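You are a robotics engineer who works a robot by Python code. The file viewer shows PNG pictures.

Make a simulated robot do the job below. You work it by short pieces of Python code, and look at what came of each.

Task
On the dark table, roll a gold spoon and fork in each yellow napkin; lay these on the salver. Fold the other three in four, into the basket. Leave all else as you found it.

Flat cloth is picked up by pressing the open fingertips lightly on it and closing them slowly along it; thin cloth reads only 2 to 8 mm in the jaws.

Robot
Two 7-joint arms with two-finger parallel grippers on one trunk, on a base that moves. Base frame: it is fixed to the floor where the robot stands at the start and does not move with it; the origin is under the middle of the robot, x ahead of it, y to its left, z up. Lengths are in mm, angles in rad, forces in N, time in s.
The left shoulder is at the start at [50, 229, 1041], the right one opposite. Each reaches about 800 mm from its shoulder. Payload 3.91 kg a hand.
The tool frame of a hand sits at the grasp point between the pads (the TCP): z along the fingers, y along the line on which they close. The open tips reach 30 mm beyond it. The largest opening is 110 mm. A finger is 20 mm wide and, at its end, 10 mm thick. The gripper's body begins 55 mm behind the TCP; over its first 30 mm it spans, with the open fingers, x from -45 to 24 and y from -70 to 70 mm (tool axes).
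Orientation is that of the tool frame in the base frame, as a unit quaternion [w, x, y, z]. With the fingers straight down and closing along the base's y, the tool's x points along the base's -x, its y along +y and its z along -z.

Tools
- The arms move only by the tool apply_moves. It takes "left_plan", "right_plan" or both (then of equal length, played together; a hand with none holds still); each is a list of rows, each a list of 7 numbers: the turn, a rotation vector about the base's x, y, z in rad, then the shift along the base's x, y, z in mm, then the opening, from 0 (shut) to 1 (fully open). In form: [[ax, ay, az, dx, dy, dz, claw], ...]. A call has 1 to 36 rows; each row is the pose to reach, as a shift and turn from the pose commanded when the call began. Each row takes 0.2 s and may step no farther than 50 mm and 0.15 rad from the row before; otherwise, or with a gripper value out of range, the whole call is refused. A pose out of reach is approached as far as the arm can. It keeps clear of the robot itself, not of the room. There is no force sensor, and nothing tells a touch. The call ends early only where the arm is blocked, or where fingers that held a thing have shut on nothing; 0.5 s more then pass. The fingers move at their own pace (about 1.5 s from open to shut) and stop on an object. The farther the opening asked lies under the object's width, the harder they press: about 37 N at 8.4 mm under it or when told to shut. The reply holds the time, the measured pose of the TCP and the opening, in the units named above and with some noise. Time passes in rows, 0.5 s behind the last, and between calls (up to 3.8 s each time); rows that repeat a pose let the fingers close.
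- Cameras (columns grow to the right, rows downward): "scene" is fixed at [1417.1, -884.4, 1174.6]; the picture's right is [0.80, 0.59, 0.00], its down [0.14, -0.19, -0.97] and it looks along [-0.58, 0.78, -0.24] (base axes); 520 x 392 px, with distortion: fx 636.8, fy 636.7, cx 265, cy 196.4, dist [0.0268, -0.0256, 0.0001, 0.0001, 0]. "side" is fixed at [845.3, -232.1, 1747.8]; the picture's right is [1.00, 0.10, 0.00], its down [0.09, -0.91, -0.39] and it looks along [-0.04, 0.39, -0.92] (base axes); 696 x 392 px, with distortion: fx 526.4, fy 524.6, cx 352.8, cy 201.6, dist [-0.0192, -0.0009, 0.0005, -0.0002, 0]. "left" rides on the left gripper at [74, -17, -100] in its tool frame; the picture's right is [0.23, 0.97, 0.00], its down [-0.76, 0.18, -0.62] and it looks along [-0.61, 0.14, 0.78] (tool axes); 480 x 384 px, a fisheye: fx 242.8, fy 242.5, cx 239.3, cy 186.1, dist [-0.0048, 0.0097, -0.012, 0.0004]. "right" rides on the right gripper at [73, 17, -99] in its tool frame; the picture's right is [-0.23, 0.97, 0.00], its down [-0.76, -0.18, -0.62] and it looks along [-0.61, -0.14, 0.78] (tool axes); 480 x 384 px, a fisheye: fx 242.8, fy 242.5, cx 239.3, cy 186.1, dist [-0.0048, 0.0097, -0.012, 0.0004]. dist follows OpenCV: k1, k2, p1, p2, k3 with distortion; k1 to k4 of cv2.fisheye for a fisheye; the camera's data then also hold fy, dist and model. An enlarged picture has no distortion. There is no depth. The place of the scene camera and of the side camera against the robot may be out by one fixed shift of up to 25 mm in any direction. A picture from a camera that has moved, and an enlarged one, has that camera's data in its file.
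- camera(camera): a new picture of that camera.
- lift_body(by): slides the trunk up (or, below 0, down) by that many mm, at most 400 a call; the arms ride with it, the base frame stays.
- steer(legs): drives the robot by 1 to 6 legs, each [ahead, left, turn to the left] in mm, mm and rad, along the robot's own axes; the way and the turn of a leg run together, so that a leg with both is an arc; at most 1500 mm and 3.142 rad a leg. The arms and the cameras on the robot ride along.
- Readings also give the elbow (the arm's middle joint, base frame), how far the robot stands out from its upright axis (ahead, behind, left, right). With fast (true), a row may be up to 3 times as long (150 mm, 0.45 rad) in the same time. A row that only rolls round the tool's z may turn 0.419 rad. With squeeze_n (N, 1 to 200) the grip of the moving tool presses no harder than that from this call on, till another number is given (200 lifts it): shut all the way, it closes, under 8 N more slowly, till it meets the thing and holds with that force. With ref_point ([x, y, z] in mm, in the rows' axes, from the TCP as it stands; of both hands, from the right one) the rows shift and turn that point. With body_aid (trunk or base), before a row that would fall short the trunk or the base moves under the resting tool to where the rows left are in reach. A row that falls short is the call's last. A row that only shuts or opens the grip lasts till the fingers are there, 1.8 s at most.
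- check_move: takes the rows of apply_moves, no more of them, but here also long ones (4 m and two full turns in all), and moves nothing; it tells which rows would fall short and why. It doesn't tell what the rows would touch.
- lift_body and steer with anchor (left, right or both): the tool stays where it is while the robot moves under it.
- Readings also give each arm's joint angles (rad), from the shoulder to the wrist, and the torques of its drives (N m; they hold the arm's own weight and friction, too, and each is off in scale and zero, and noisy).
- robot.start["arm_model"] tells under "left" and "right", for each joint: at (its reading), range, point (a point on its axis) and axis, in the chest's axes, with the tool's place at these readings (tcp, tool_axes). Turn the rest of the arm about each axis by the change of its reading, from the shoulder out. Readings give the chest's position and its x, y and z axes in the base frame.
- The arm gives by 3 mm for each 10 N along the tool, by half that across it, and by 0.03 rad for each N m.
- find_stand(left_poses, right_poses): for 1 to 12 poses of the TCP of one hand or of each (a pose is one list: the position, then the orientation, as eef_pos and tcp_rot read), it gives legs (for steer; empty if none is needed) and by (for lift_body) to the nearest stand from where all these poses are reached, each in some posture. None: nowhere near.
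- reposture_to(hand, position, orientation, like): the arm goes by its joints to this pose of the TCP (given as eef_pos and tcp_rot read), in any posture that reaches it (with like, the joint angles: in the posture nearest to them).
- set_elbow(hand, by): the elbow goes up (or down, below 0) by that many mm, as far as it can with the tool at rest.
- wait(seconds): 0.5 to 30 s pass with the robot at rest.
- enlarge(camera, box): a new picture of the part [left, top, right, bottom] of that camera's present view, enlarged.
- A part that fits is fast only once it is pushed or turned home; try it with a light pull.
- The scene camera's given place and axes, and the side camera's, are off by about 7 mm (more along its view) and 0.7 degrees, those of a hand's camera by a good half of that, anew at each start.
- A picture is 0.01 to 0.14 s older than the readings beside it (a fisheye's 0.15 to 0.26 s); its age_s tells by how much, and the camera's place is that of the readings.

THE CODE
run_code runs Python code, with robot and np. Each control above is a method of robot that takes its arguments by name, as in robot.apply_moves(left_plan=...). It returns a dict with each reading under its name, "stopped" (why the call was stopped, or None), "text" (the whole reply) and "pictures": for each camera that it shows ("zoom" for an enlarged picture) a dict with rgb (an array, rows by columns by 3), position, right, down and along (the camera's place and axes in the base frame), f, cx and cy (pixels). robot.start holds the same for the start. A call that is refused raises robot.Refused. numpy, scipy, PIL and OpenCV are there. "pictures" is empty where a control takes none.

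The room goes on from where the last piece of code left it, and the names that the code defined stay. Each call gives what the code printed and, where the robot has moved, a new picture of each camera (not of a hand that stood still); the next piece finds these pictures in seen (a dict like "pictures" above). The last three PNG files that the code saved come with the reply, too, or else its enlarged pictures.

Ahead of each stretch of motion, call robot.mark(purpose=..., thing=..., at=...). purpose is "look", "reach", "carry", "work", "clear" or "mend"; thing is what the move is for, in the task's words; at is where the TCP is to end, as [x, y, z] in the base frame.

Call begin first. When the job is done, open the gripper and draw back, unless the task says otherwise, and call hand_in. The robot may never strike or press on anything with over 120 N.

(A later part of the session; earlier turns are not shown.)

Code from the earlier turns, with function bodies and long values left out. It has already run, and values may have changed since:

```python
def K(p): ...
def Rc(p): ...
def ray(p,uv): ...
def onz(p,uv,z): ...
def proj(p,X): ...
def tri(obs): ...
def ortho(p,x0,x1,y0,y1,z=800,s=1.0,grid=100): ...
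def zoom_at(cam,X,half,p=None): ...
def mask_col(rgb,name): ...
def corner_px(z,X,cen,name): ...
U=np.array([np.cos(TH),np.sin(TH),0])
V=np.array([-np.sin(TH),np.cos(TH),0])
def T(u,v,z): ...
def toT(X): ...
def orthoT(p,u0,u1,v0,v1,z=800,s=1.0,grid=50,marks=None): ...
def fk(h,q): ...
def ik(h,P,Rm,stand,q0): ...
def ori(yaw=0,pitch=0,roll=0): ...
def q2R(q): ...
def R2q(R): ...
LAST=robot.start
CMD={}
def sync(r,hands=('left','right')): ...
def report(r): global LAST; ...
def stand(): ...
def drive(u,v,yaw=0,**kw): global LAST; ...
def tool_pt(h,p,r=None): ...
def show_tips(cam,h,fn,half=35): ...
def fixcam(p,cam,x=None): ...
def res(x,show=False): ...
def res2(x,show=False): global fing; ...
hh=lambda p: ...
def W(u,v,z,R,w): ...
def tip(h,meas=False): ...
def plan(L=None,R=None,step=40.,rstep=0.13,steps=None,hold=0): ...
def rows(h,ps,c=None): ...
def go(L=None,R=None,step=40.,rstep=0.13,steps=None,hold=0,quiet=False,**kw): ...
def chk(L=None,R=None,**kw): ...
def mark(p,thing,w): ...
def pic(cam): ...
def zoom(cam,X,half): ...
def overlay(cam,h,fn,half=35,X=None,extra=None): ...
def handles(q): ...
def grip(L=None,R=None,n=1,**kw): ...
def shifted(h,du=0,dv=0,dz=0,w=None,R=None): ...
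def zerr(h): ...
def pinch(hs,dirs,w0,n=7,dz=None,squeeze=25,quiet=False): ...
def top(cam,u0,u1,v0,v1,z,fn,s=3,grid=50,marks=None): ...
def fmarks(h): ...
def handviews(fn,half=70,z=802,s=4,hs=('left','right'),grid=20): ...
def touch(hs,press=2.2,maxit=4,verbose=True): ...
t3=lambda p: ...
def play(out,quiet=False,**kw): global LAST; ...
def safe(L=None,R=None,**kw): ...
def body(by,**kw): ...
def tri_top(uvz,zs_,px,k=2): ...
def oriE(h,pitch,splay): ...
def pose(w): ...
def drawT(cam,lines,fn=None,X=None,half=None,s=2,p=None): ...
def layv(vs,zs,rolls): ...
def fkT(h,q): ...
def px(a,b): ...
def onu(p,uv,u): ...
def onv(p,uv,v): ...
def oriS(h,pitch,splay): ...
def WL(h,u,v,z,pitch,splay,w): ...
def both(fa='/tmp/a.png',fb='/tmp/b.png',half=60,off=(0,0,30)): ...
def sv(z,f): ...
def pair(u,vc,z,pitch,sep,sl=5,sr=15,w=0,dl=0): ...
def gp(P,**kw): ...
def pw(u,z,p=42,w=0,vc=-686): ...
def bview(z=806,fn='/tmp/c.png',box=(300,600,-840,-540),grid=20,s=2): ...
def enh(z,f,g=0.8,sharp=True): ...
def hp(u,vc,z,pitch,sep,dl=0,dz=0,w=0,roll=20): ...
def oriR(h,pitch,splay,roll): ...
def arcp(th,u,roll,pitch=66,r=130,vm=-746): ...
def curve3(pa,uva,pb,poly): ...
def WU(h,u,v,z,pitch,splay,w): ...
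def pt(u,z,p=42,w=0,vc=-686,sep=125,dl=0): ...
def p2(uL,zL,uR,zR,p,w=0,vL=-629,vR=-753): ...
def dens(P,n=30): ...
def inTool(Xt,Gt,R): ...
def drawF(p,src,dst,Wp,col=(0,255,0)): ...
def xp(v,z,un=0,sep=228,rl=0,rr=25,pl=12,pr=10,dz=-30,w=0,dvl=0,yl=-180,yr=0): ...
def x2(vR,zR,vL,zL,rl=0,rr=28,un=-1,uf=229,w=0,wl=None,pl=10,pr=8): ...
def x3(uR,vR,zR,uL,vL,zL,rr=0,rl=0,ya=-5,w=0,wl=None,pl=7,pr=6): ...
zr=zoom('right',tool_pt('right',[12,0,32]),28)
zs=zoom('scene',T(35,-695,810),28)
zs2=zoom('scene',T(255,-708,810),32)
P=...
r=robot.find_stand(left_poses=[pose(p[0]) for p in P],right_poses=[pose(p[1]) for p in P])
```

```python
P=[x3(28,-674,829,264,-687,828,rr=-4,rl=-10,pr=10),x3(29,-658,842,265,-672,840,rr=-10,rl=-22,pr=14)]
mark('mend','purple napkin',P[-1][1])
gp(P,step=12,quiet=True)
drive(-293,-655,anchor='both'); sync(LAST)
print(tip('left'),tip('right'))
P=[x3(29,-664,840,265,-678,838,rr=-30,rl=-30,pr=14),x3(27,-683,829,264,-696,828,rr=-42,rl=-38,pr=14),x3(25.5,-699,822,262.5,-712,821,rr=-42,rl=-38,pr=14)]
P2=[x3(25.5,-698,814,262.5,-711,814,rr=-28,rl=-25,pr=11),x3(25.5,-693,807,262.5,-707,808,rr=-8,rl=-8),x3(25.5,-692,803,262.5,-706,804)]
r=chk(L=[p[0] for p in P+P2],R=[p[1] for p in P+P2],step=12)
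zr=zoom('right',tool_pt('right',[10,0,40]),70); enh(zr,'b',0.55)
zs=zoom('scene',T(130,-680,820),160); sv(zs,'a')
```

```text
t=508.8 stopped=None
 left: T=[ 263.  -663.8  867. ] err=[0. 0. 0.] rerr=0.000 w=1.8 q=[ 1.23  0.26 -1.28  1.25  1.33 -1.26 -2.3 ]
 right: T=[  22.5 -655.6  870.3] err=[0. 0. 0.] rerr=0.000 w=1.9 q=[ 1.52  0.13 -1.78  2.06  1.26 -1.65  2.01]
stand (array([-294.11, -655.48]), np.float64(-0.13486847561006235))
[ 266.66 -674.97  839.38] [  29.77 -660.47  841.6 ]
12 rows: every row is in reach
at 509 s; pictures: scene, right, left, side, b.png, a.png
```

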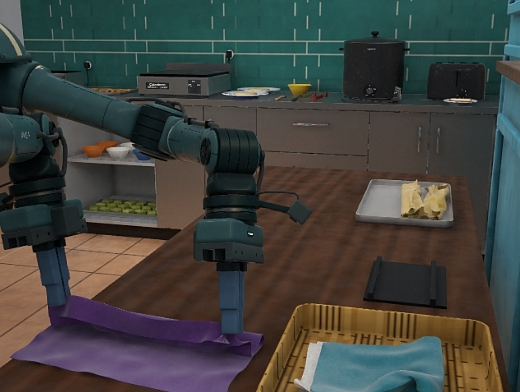

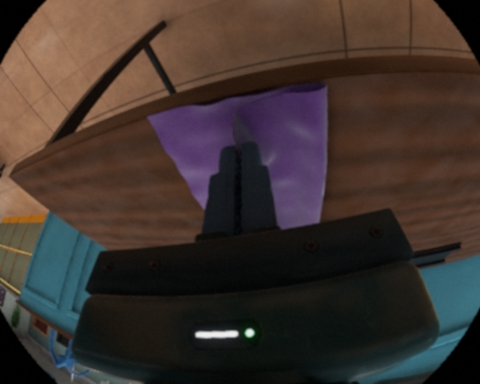

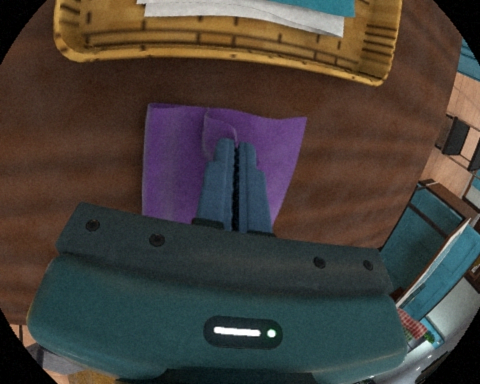

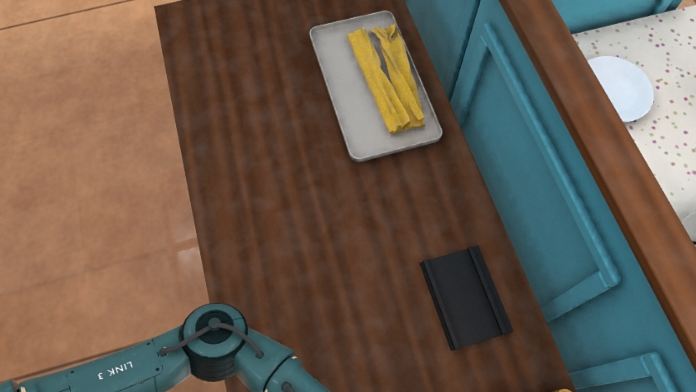

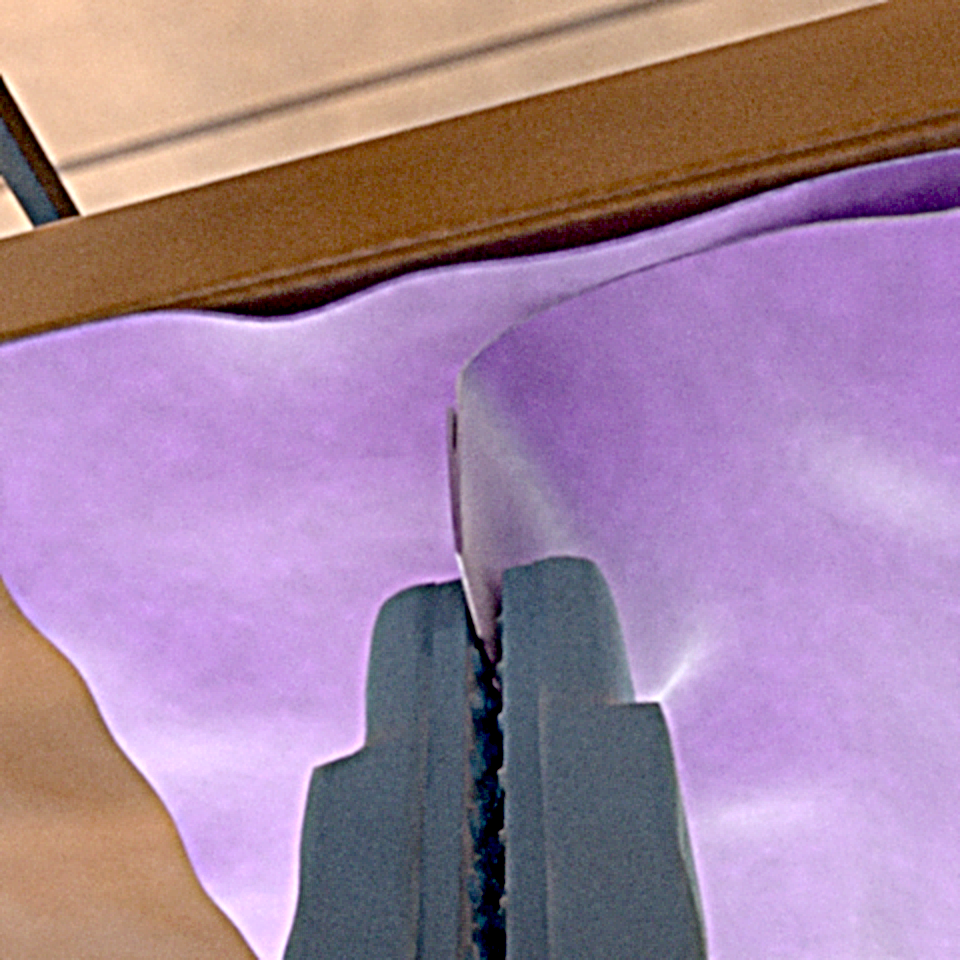

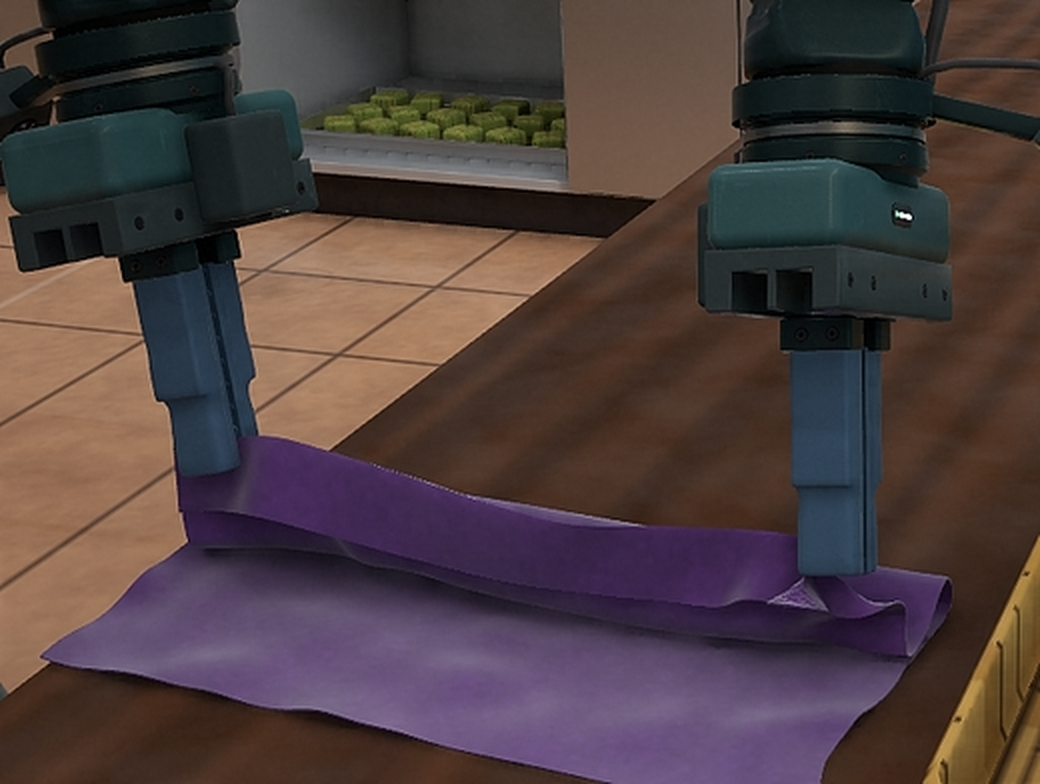

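```python
P=[x3(29,-666,838,265,-680,836,rr=-30,rl=-30,pr=14),x3(27,-683,828,264,-696,827,rr=-42,rl=-38,pr=14),x3(25.5,-697,821,262.5,-710,821,rr=-42,rl=-38,pr=14)]
mark('mend','purple napkin',P[-1][1])
gp(P,step=12)
zr=zoom('right',tool_pt('right',[10,0,40]),90); enh(zr,'b',0.55)
zs=zoom('scene',T(130,-680,820),160); sv(zs,'a')
bview(802,'/tmp/c.png',box=(-40,320,-800,-540),s=2)
```

```text
t=510.4 stopped=None
 left: T=[ 258.6 -691.3  845. ] err=[-0.3  0.3  0.5] rerr=0.005 w=1.8 q=[ 1.08  0.28 -1.19  1.25  1.41 -1.04 -2.41]
 right: T=[  18.6 -677.1  842.6] err=[ 0.4  0.4 -0. ] rerr=0.002 w=1.9 q=[ 1.59 -0.2  -2.06  1.75  1.53 -1.84  1.95]
at 510 s; pictures: scene, right, left, side, b.png, a.png, c.png
```

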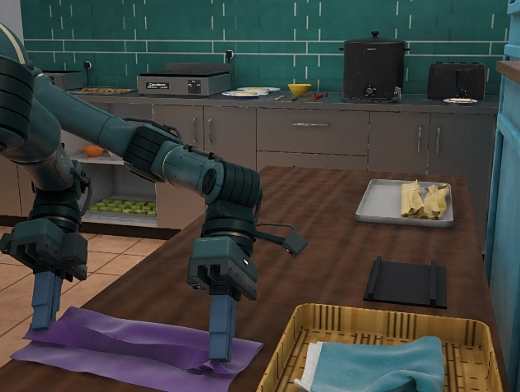

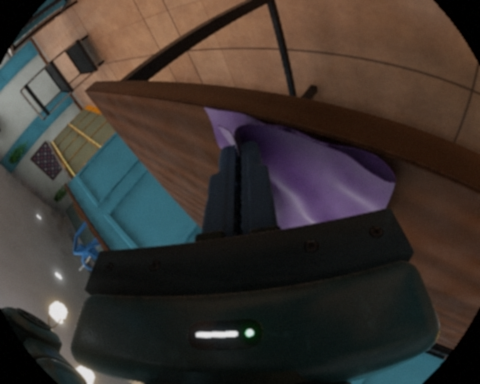

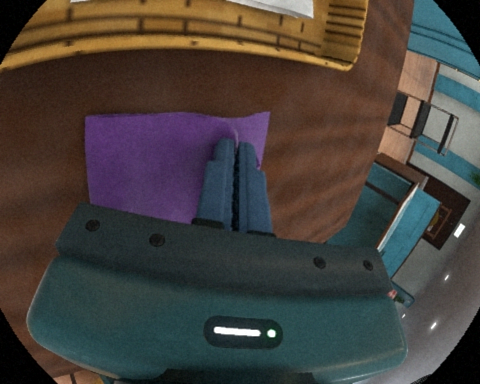

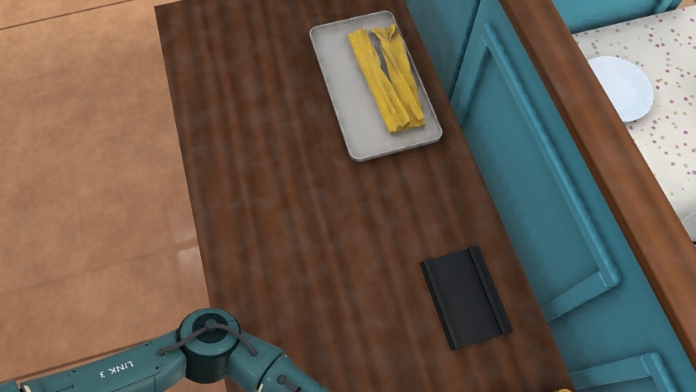

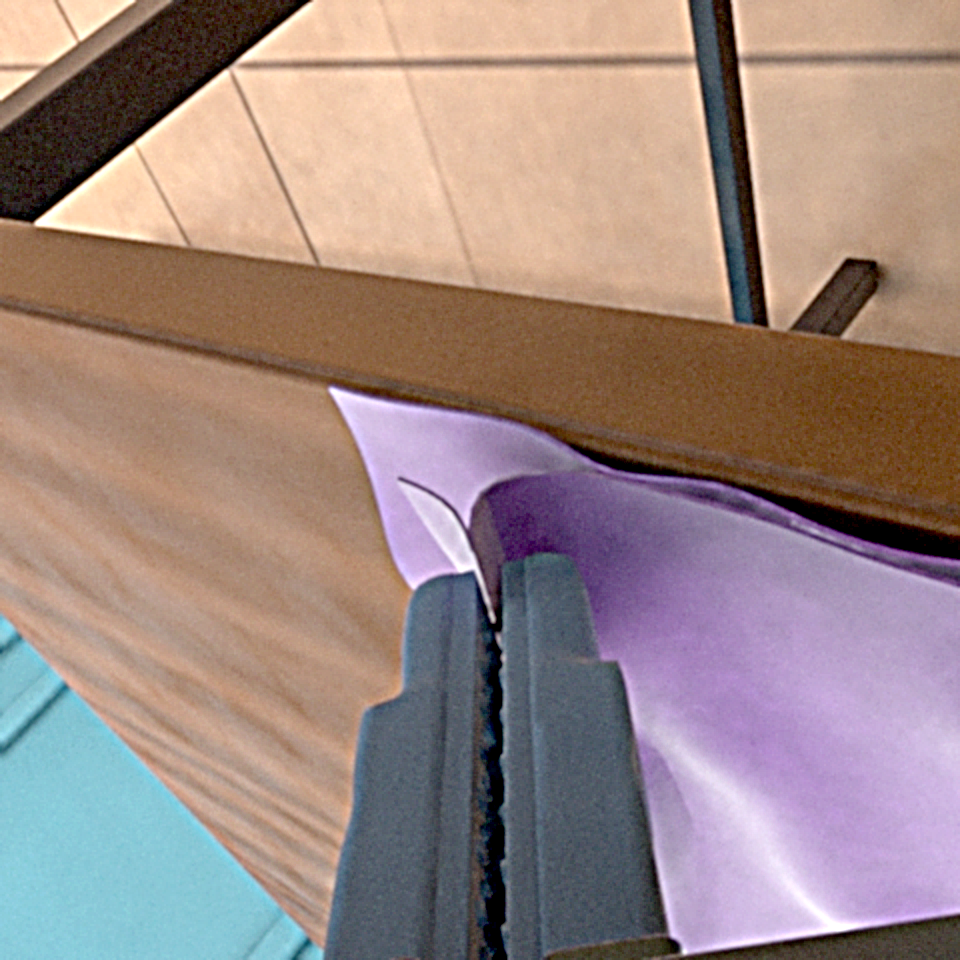

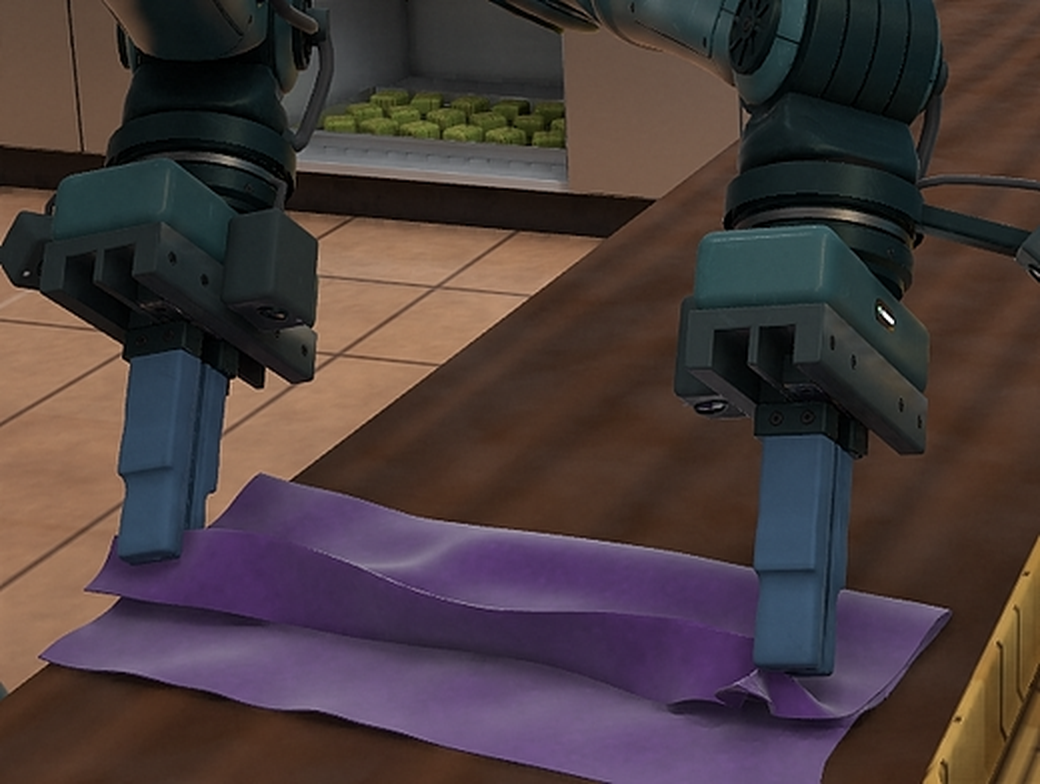

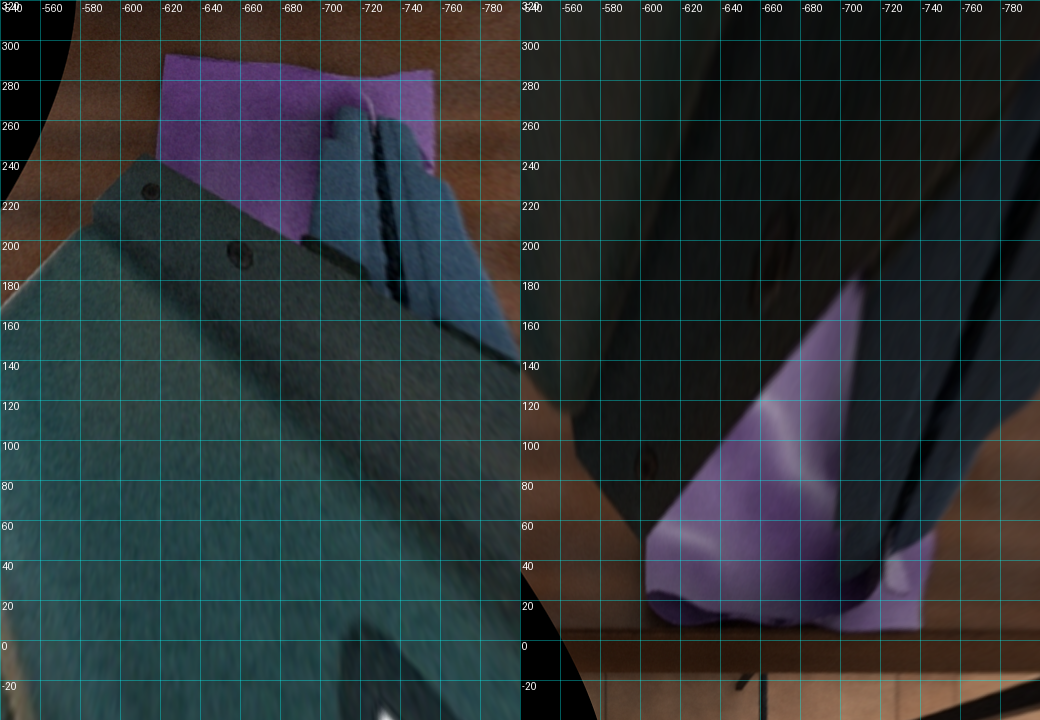

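```python
P2=[x3(25.5,-696,814,262.5,-709,815,rr=-28,rl=-25,pr=11),x3(25.5,-692,808,262.5,-705,809,rr=-9,rl=-8),x3(25.5,-690,803,262.5,-703,804,pr=5,pl=5)]
mark('mend','purple napkin',P2[-1][1])
gp(P2,step=8,hold=1)
print(zerr('left'),zerr('right'))
zr=zoom('right',tool_pt('right',[10,0,32]),70); enh(zr,'b',0.55)
zs=zoom('scene',T(130,-680,820),160); sv(zs,'a')
zl=zoom('left',tool_pt('left',[10,0,32]),80); enh(zl,'c',0.55)
```

```text
t=512.3 stopped=None
 left: T=[ 259.3 -703.5  834.7] err=[-0.5 -0.5  0.8] rerr=0.007 w=1.8 q=[ 1.31 -0.08 -1.46  0.88  1.21 -1.46 -2.26]
 right: T=[  22.9 -689.7  833.7] err=[0.  0.3 0.8] rerr=0.006 w=1.9 q=[ 1.55  0.35 -1.92  2.12  1.27 -1.31  1.92]
0.8141590572477071 0.8141590572477071
at 512 s; pictures: scene, right, left, side, b.png, a.png, c.png
```

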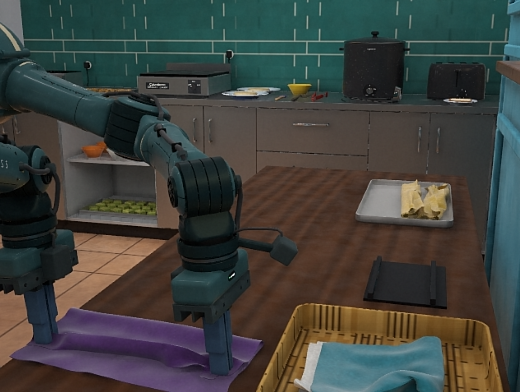

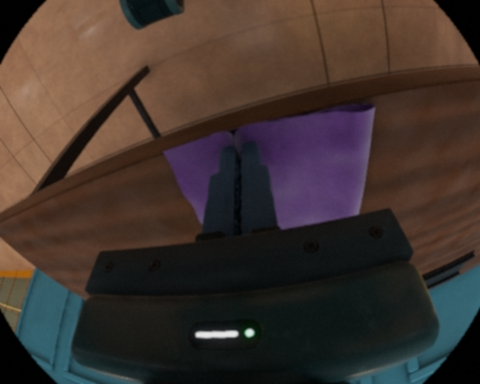

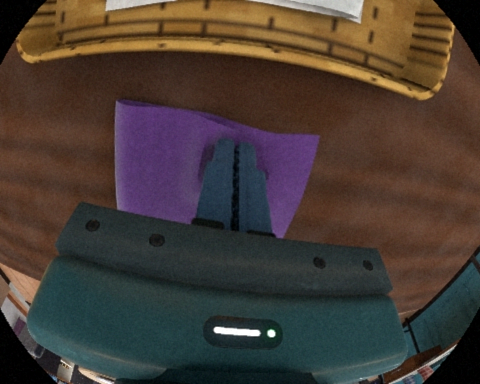

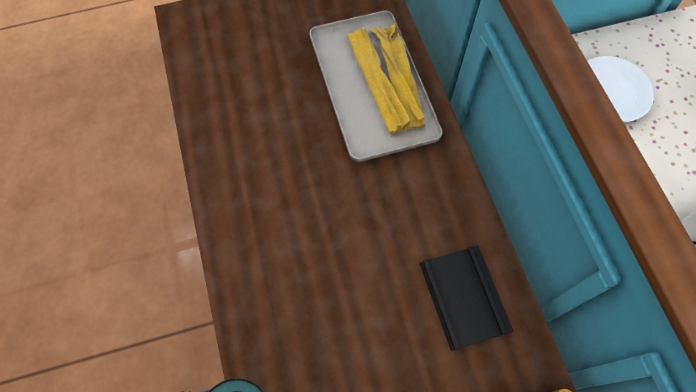

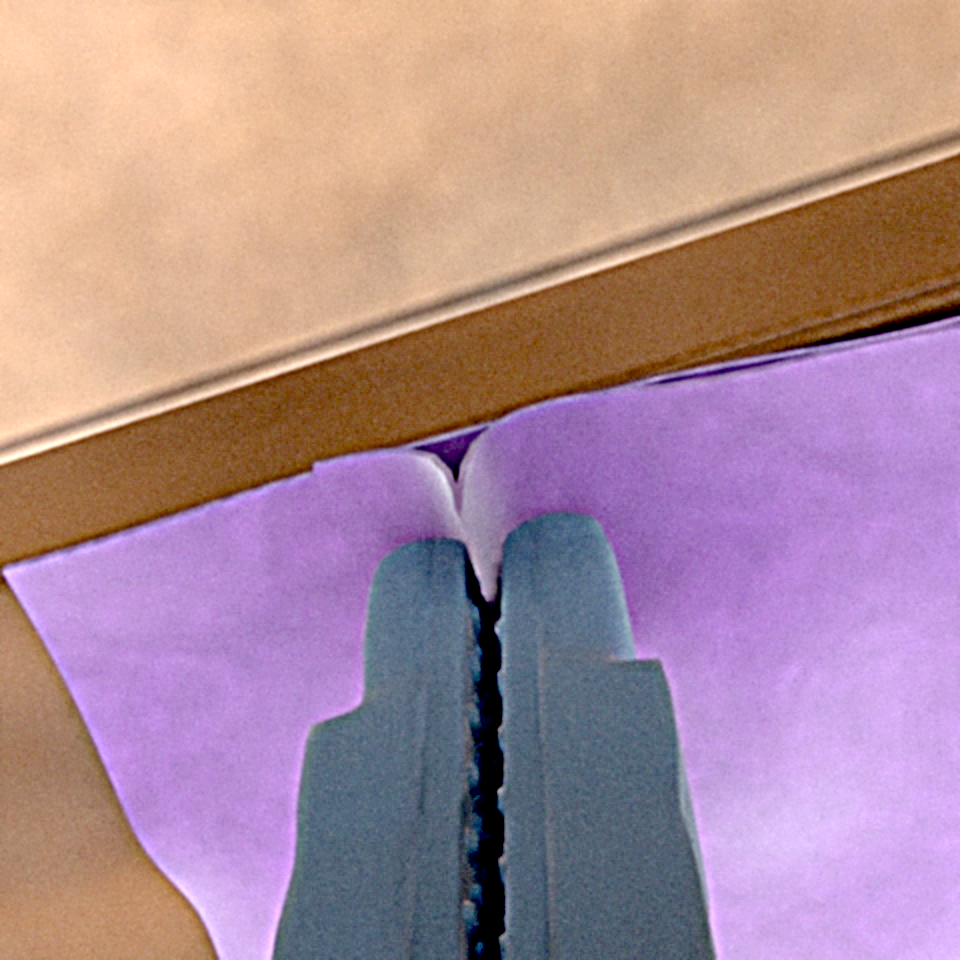

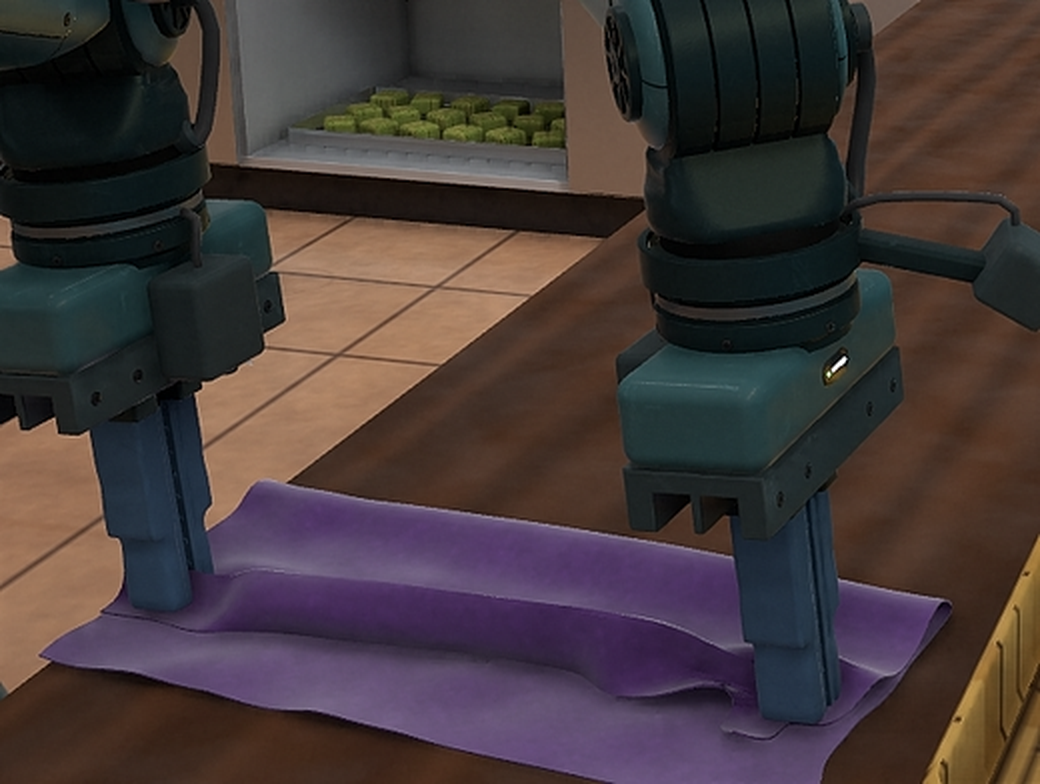

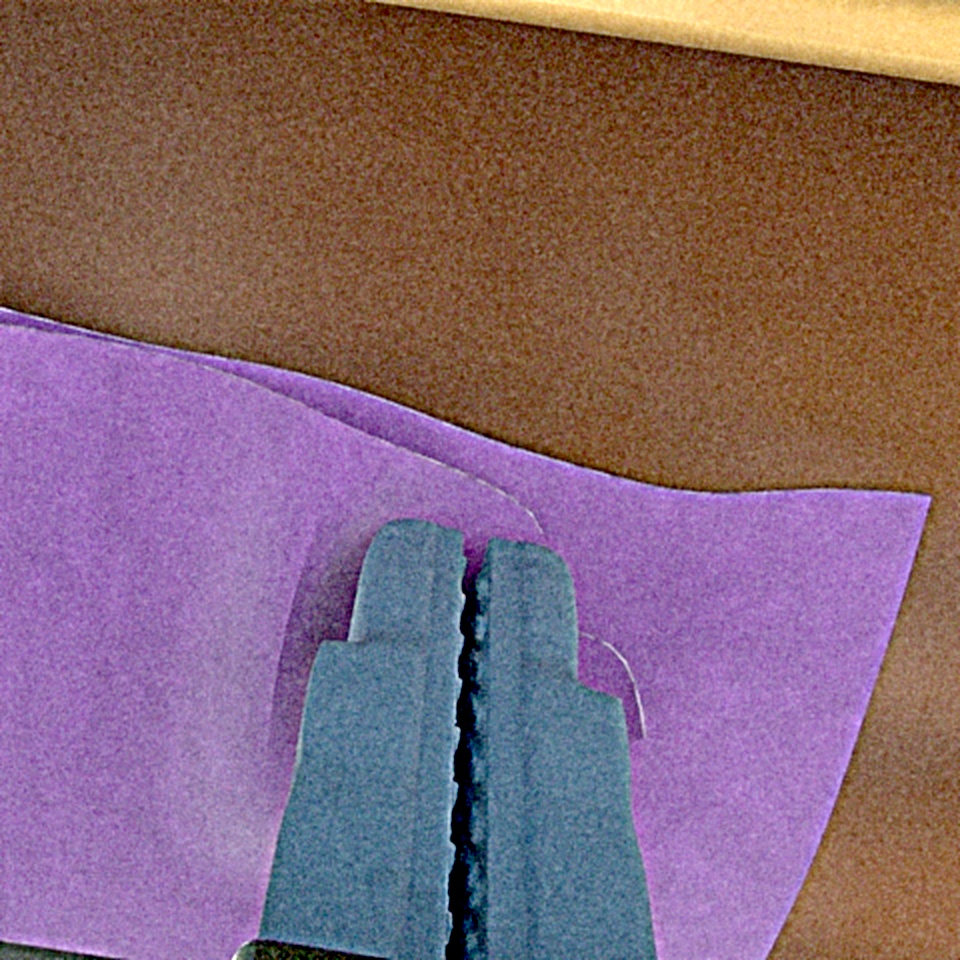

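```python
Ap=toT(onz(zr,px(313,465),803)); Bp=toT(onz(zr,px(5,570),802)); print(Ap.round(1),Bp.round(1))
gap=Ap[1]-Bp[1]
go(L=[shifted('left',dz=-1.5)],R=[shifted('right',dz=-1.5)],quiet=True)
mb=np.array([0.087,0.996])
def unpinch(w1):
    out={}
    for h in w1:
        c=CMD[h]; n=6; out[h]=[[c[0]-(U*mb[0]+V*mb[1])*max(0,(w1[h]*i/n-2))/2,c[1],w1[h]*i/n] for i in range(1,n+1)]; out[h].append(out[h][-1])
    return play(out)
mark('mend','purple napkin',shifted('right',dv=-14))
unpinch({'left':26,'right':min(gap,30)+2})
print(zerr('left'),zerr('right'))
zr=zoom('right',tool_pt('right',[10,0,32]),80); enh(zr,'b',0.55)
zs=zoom('scene',T(130,-680,820),160); sv(zs,'a')
zl=zoom('left',tool_pt('left',[10,0,32]),80); enh(zl,'c',0.55)
```

```text
[   3.  -702.6  803. ] [   4.7 -737.8  802. ]
t=514.2 stopped=None
 left: T=[ 258.8 -713.6  834.3] err=[-0.1  1.4  1.9] rerr=0.004 w=25.3 q=[ 1.31 -0.12 -1.45  0.82  1.21 -1.46 -2.28]
 right: T=[  21.3 -703.4  833.2] err=[-0.2  1.6  1.8] rerr=0.003 w=31.5 q=[ 1.55  0.4  -1.92  2.15  1.26 -1.3   1.9 ]
1.9141590572476161 1.814159057247707
at 514 s; pictures: scene, right, left, side, b.png, a.png, c.png
```

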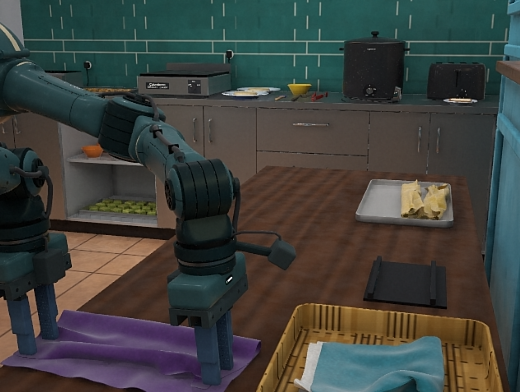

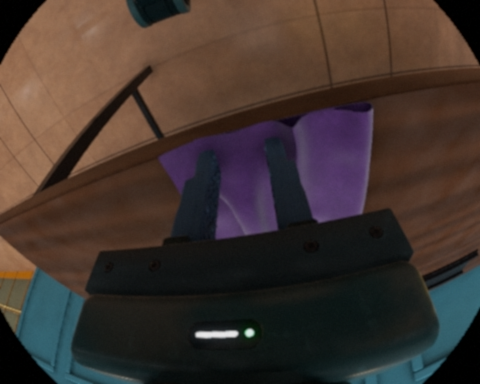

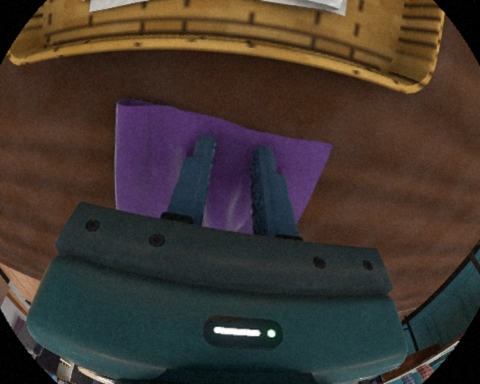

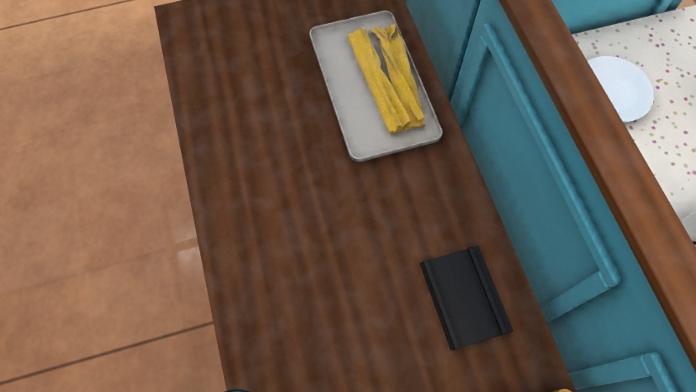

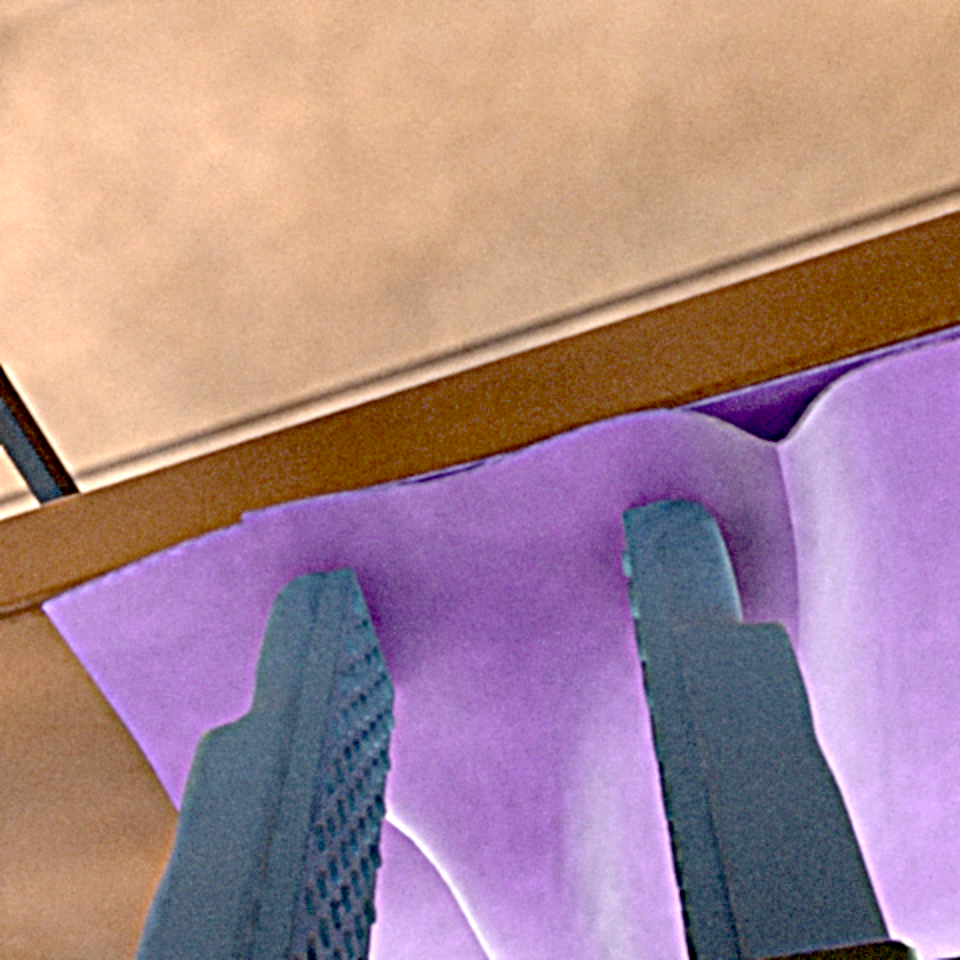

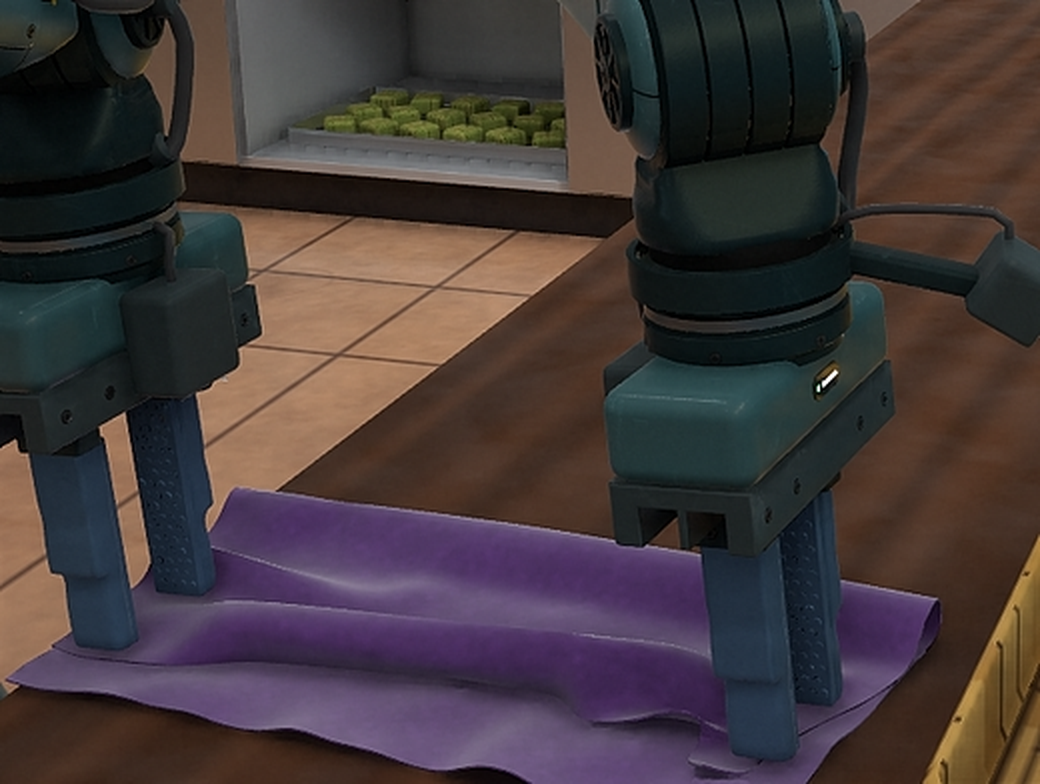

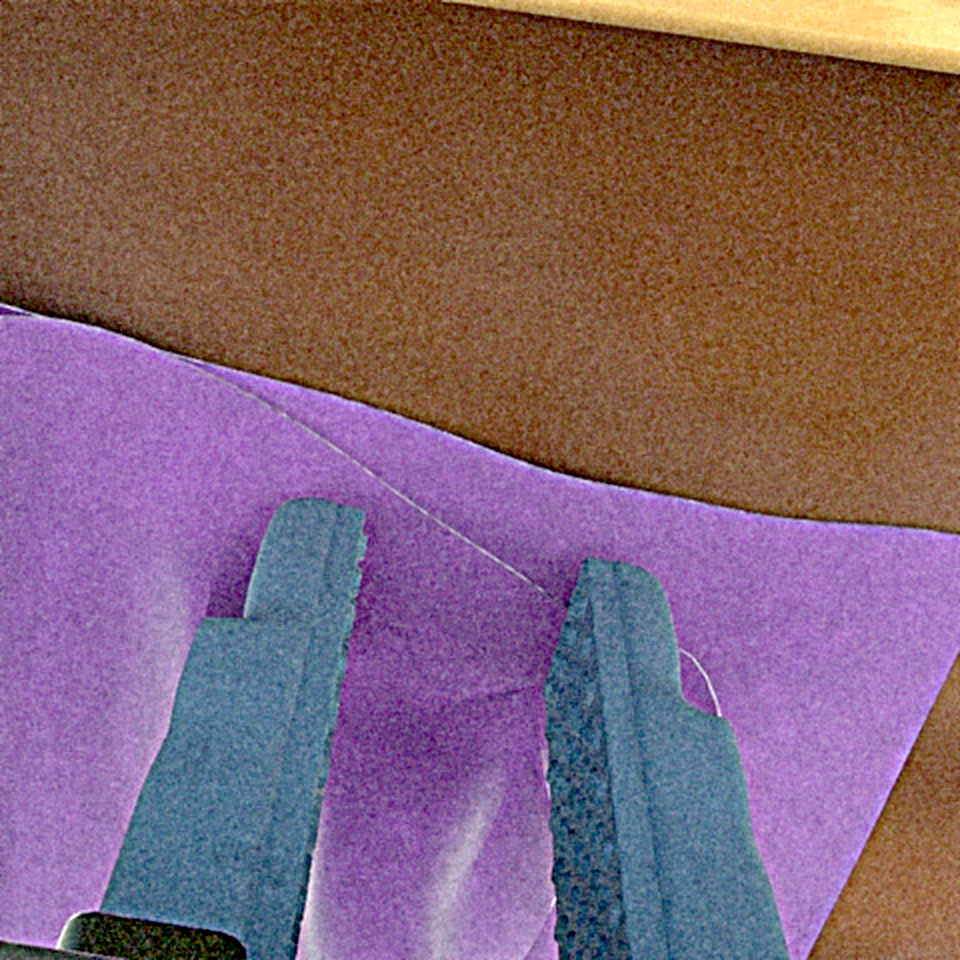

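```python
Ap=toT(onz(zr,px(243,512),803)); Bp=toT(onz(zr,px(42,605),802)); print(Ap.round(1),Bp.round(1))
for uv in [(670,408),(780,442),(850,372)]: print(uv,[toT(onz(zr,px(*uv),z)).round(1) for z in (803,810,815)])
top('right',-20,120,-780,-570,803,'/tmp/c.png',s=5,grid=10)
print(tip('right'),tip('left'))
top('scene',-20,320,-800,-560,803,'/tmp/b.png',s=3,grid=20)
```

```text
[   1.4 -728.2  803. ] [   6.  -757.7  802. ]
(670, 408) [array([   4.6, -677.9,  803. ]), array([   0.7, -678. ,  810. ]), array([  -2.2, -678.1,  815. ])]
(780, 442) [array([  12.8, -666.8,  803. ]), array([   8.4, -667.6,  810. ]), array([   5.3, -668.1,  815. ])]
(850, 372) [array([   6.8, -658.2,  803. ]), array([   2.7, -659.4,  810. ]), array([  -0.2, -660.3,  815. ])]
[  24.2  -704.94  801.5 ] [ 261.46 -714.95  802.5 ]
at 514 s; pictures: c.png, b.png
```

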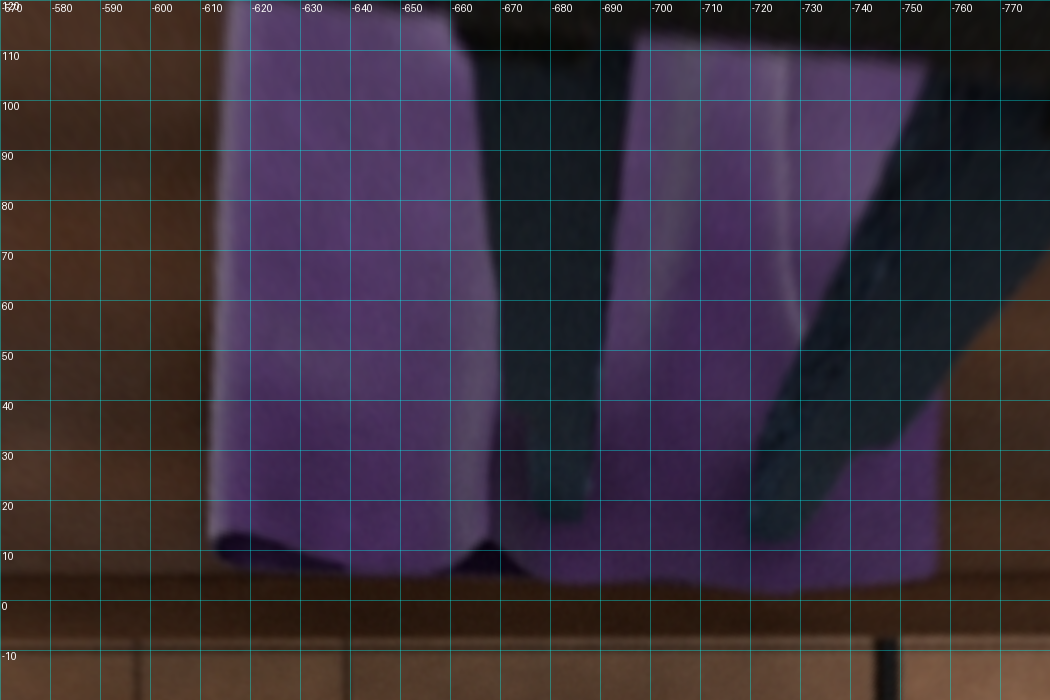

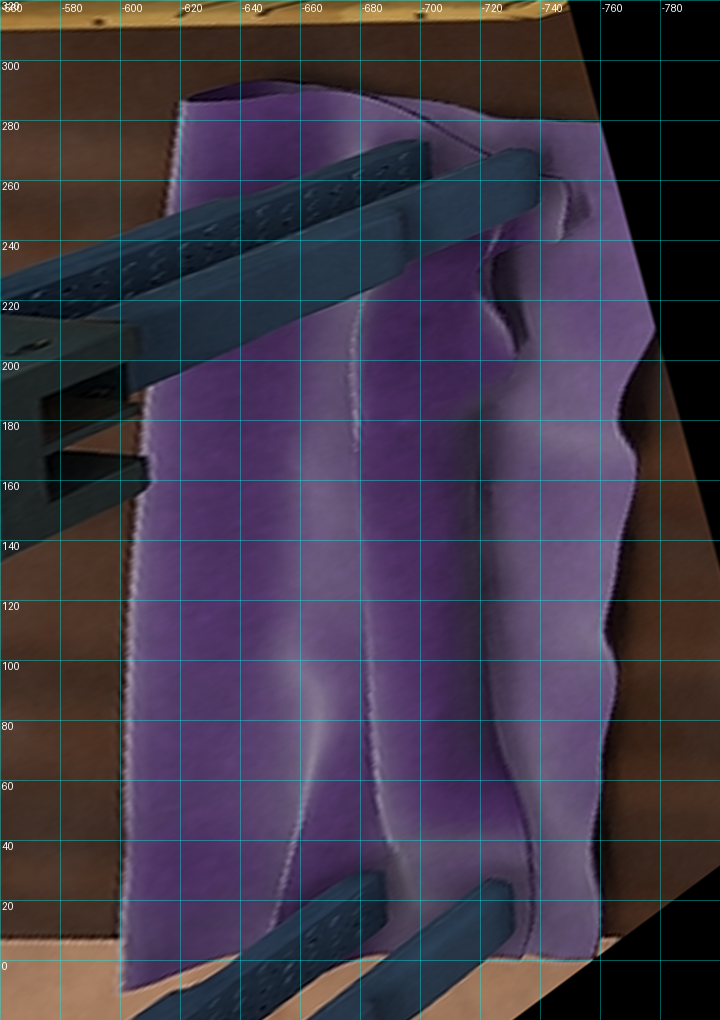

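```python
Lp=[shifted('left',du=-19)]; Rp=[shifted('right',du=-19,dz=-0.8)]
mark('work','purple napkin',Rp[-1])
go(L=Lp,R=Rp,step=7,hold=1)
tl,tr=tip('left'),tip('right')
Lp=[shifted('left',dz=18),W(tl[0]-25,tl[1]+25,880,ori(-165,16,-6),30)]
Rp=[shifted('right',dz=18),W(45,-700,850,ori(-3,8,0),32)]
mark('mend','purple napkin',Rp[-1])
safe(L=Lp,R=Rp,steps=[12,22])
zr=zoom('right',T(30,-705,805),110); enh(zr,'b',0.55)
zs=zoom('scene',T(120,-690,820),160); sv(zs,'a')
top('right',-40,140,-790,-580,803,'/tmp/c.png',s=4.5,grid=10)
```

```text
t=515.2 stopped=None
 left: T=[ 240.3 -714.8  834.3] err=[0.5 0.2 1.9] rerr=0.002 w=25.4 q=[ 1.3  -0.07 -1.45  0.96  1.2  -1.48 -2.19]
 right: T=[   3.2 -704.9  832.1] err=[0.6 0.  1.5] rerr=0.002 w=31.8 q=[ 1.54  0.39 -1.93  2.21  1.23 -1.32  1.96]
t=517.5 stopped=None
 left: T=[ 208.9 -686.8  908.6] err=[-0.3  0.1 -0.1] rerr=0.002 w=28.5 q=[ 1.35  0.19 -1.39  1.52  1.1  -1.52 -1.58]
 right: T=[  40.2 -699.6  879.1] err=[-0.7  0.4 -0.6] rerr=0.004 w=31.8 q=[ 1.66  0.4  -1.85  2.16  1.36 -1.36  1.84]
at 518 s; pictures: scene, right, left, side, b.png, a.png, c.png
```

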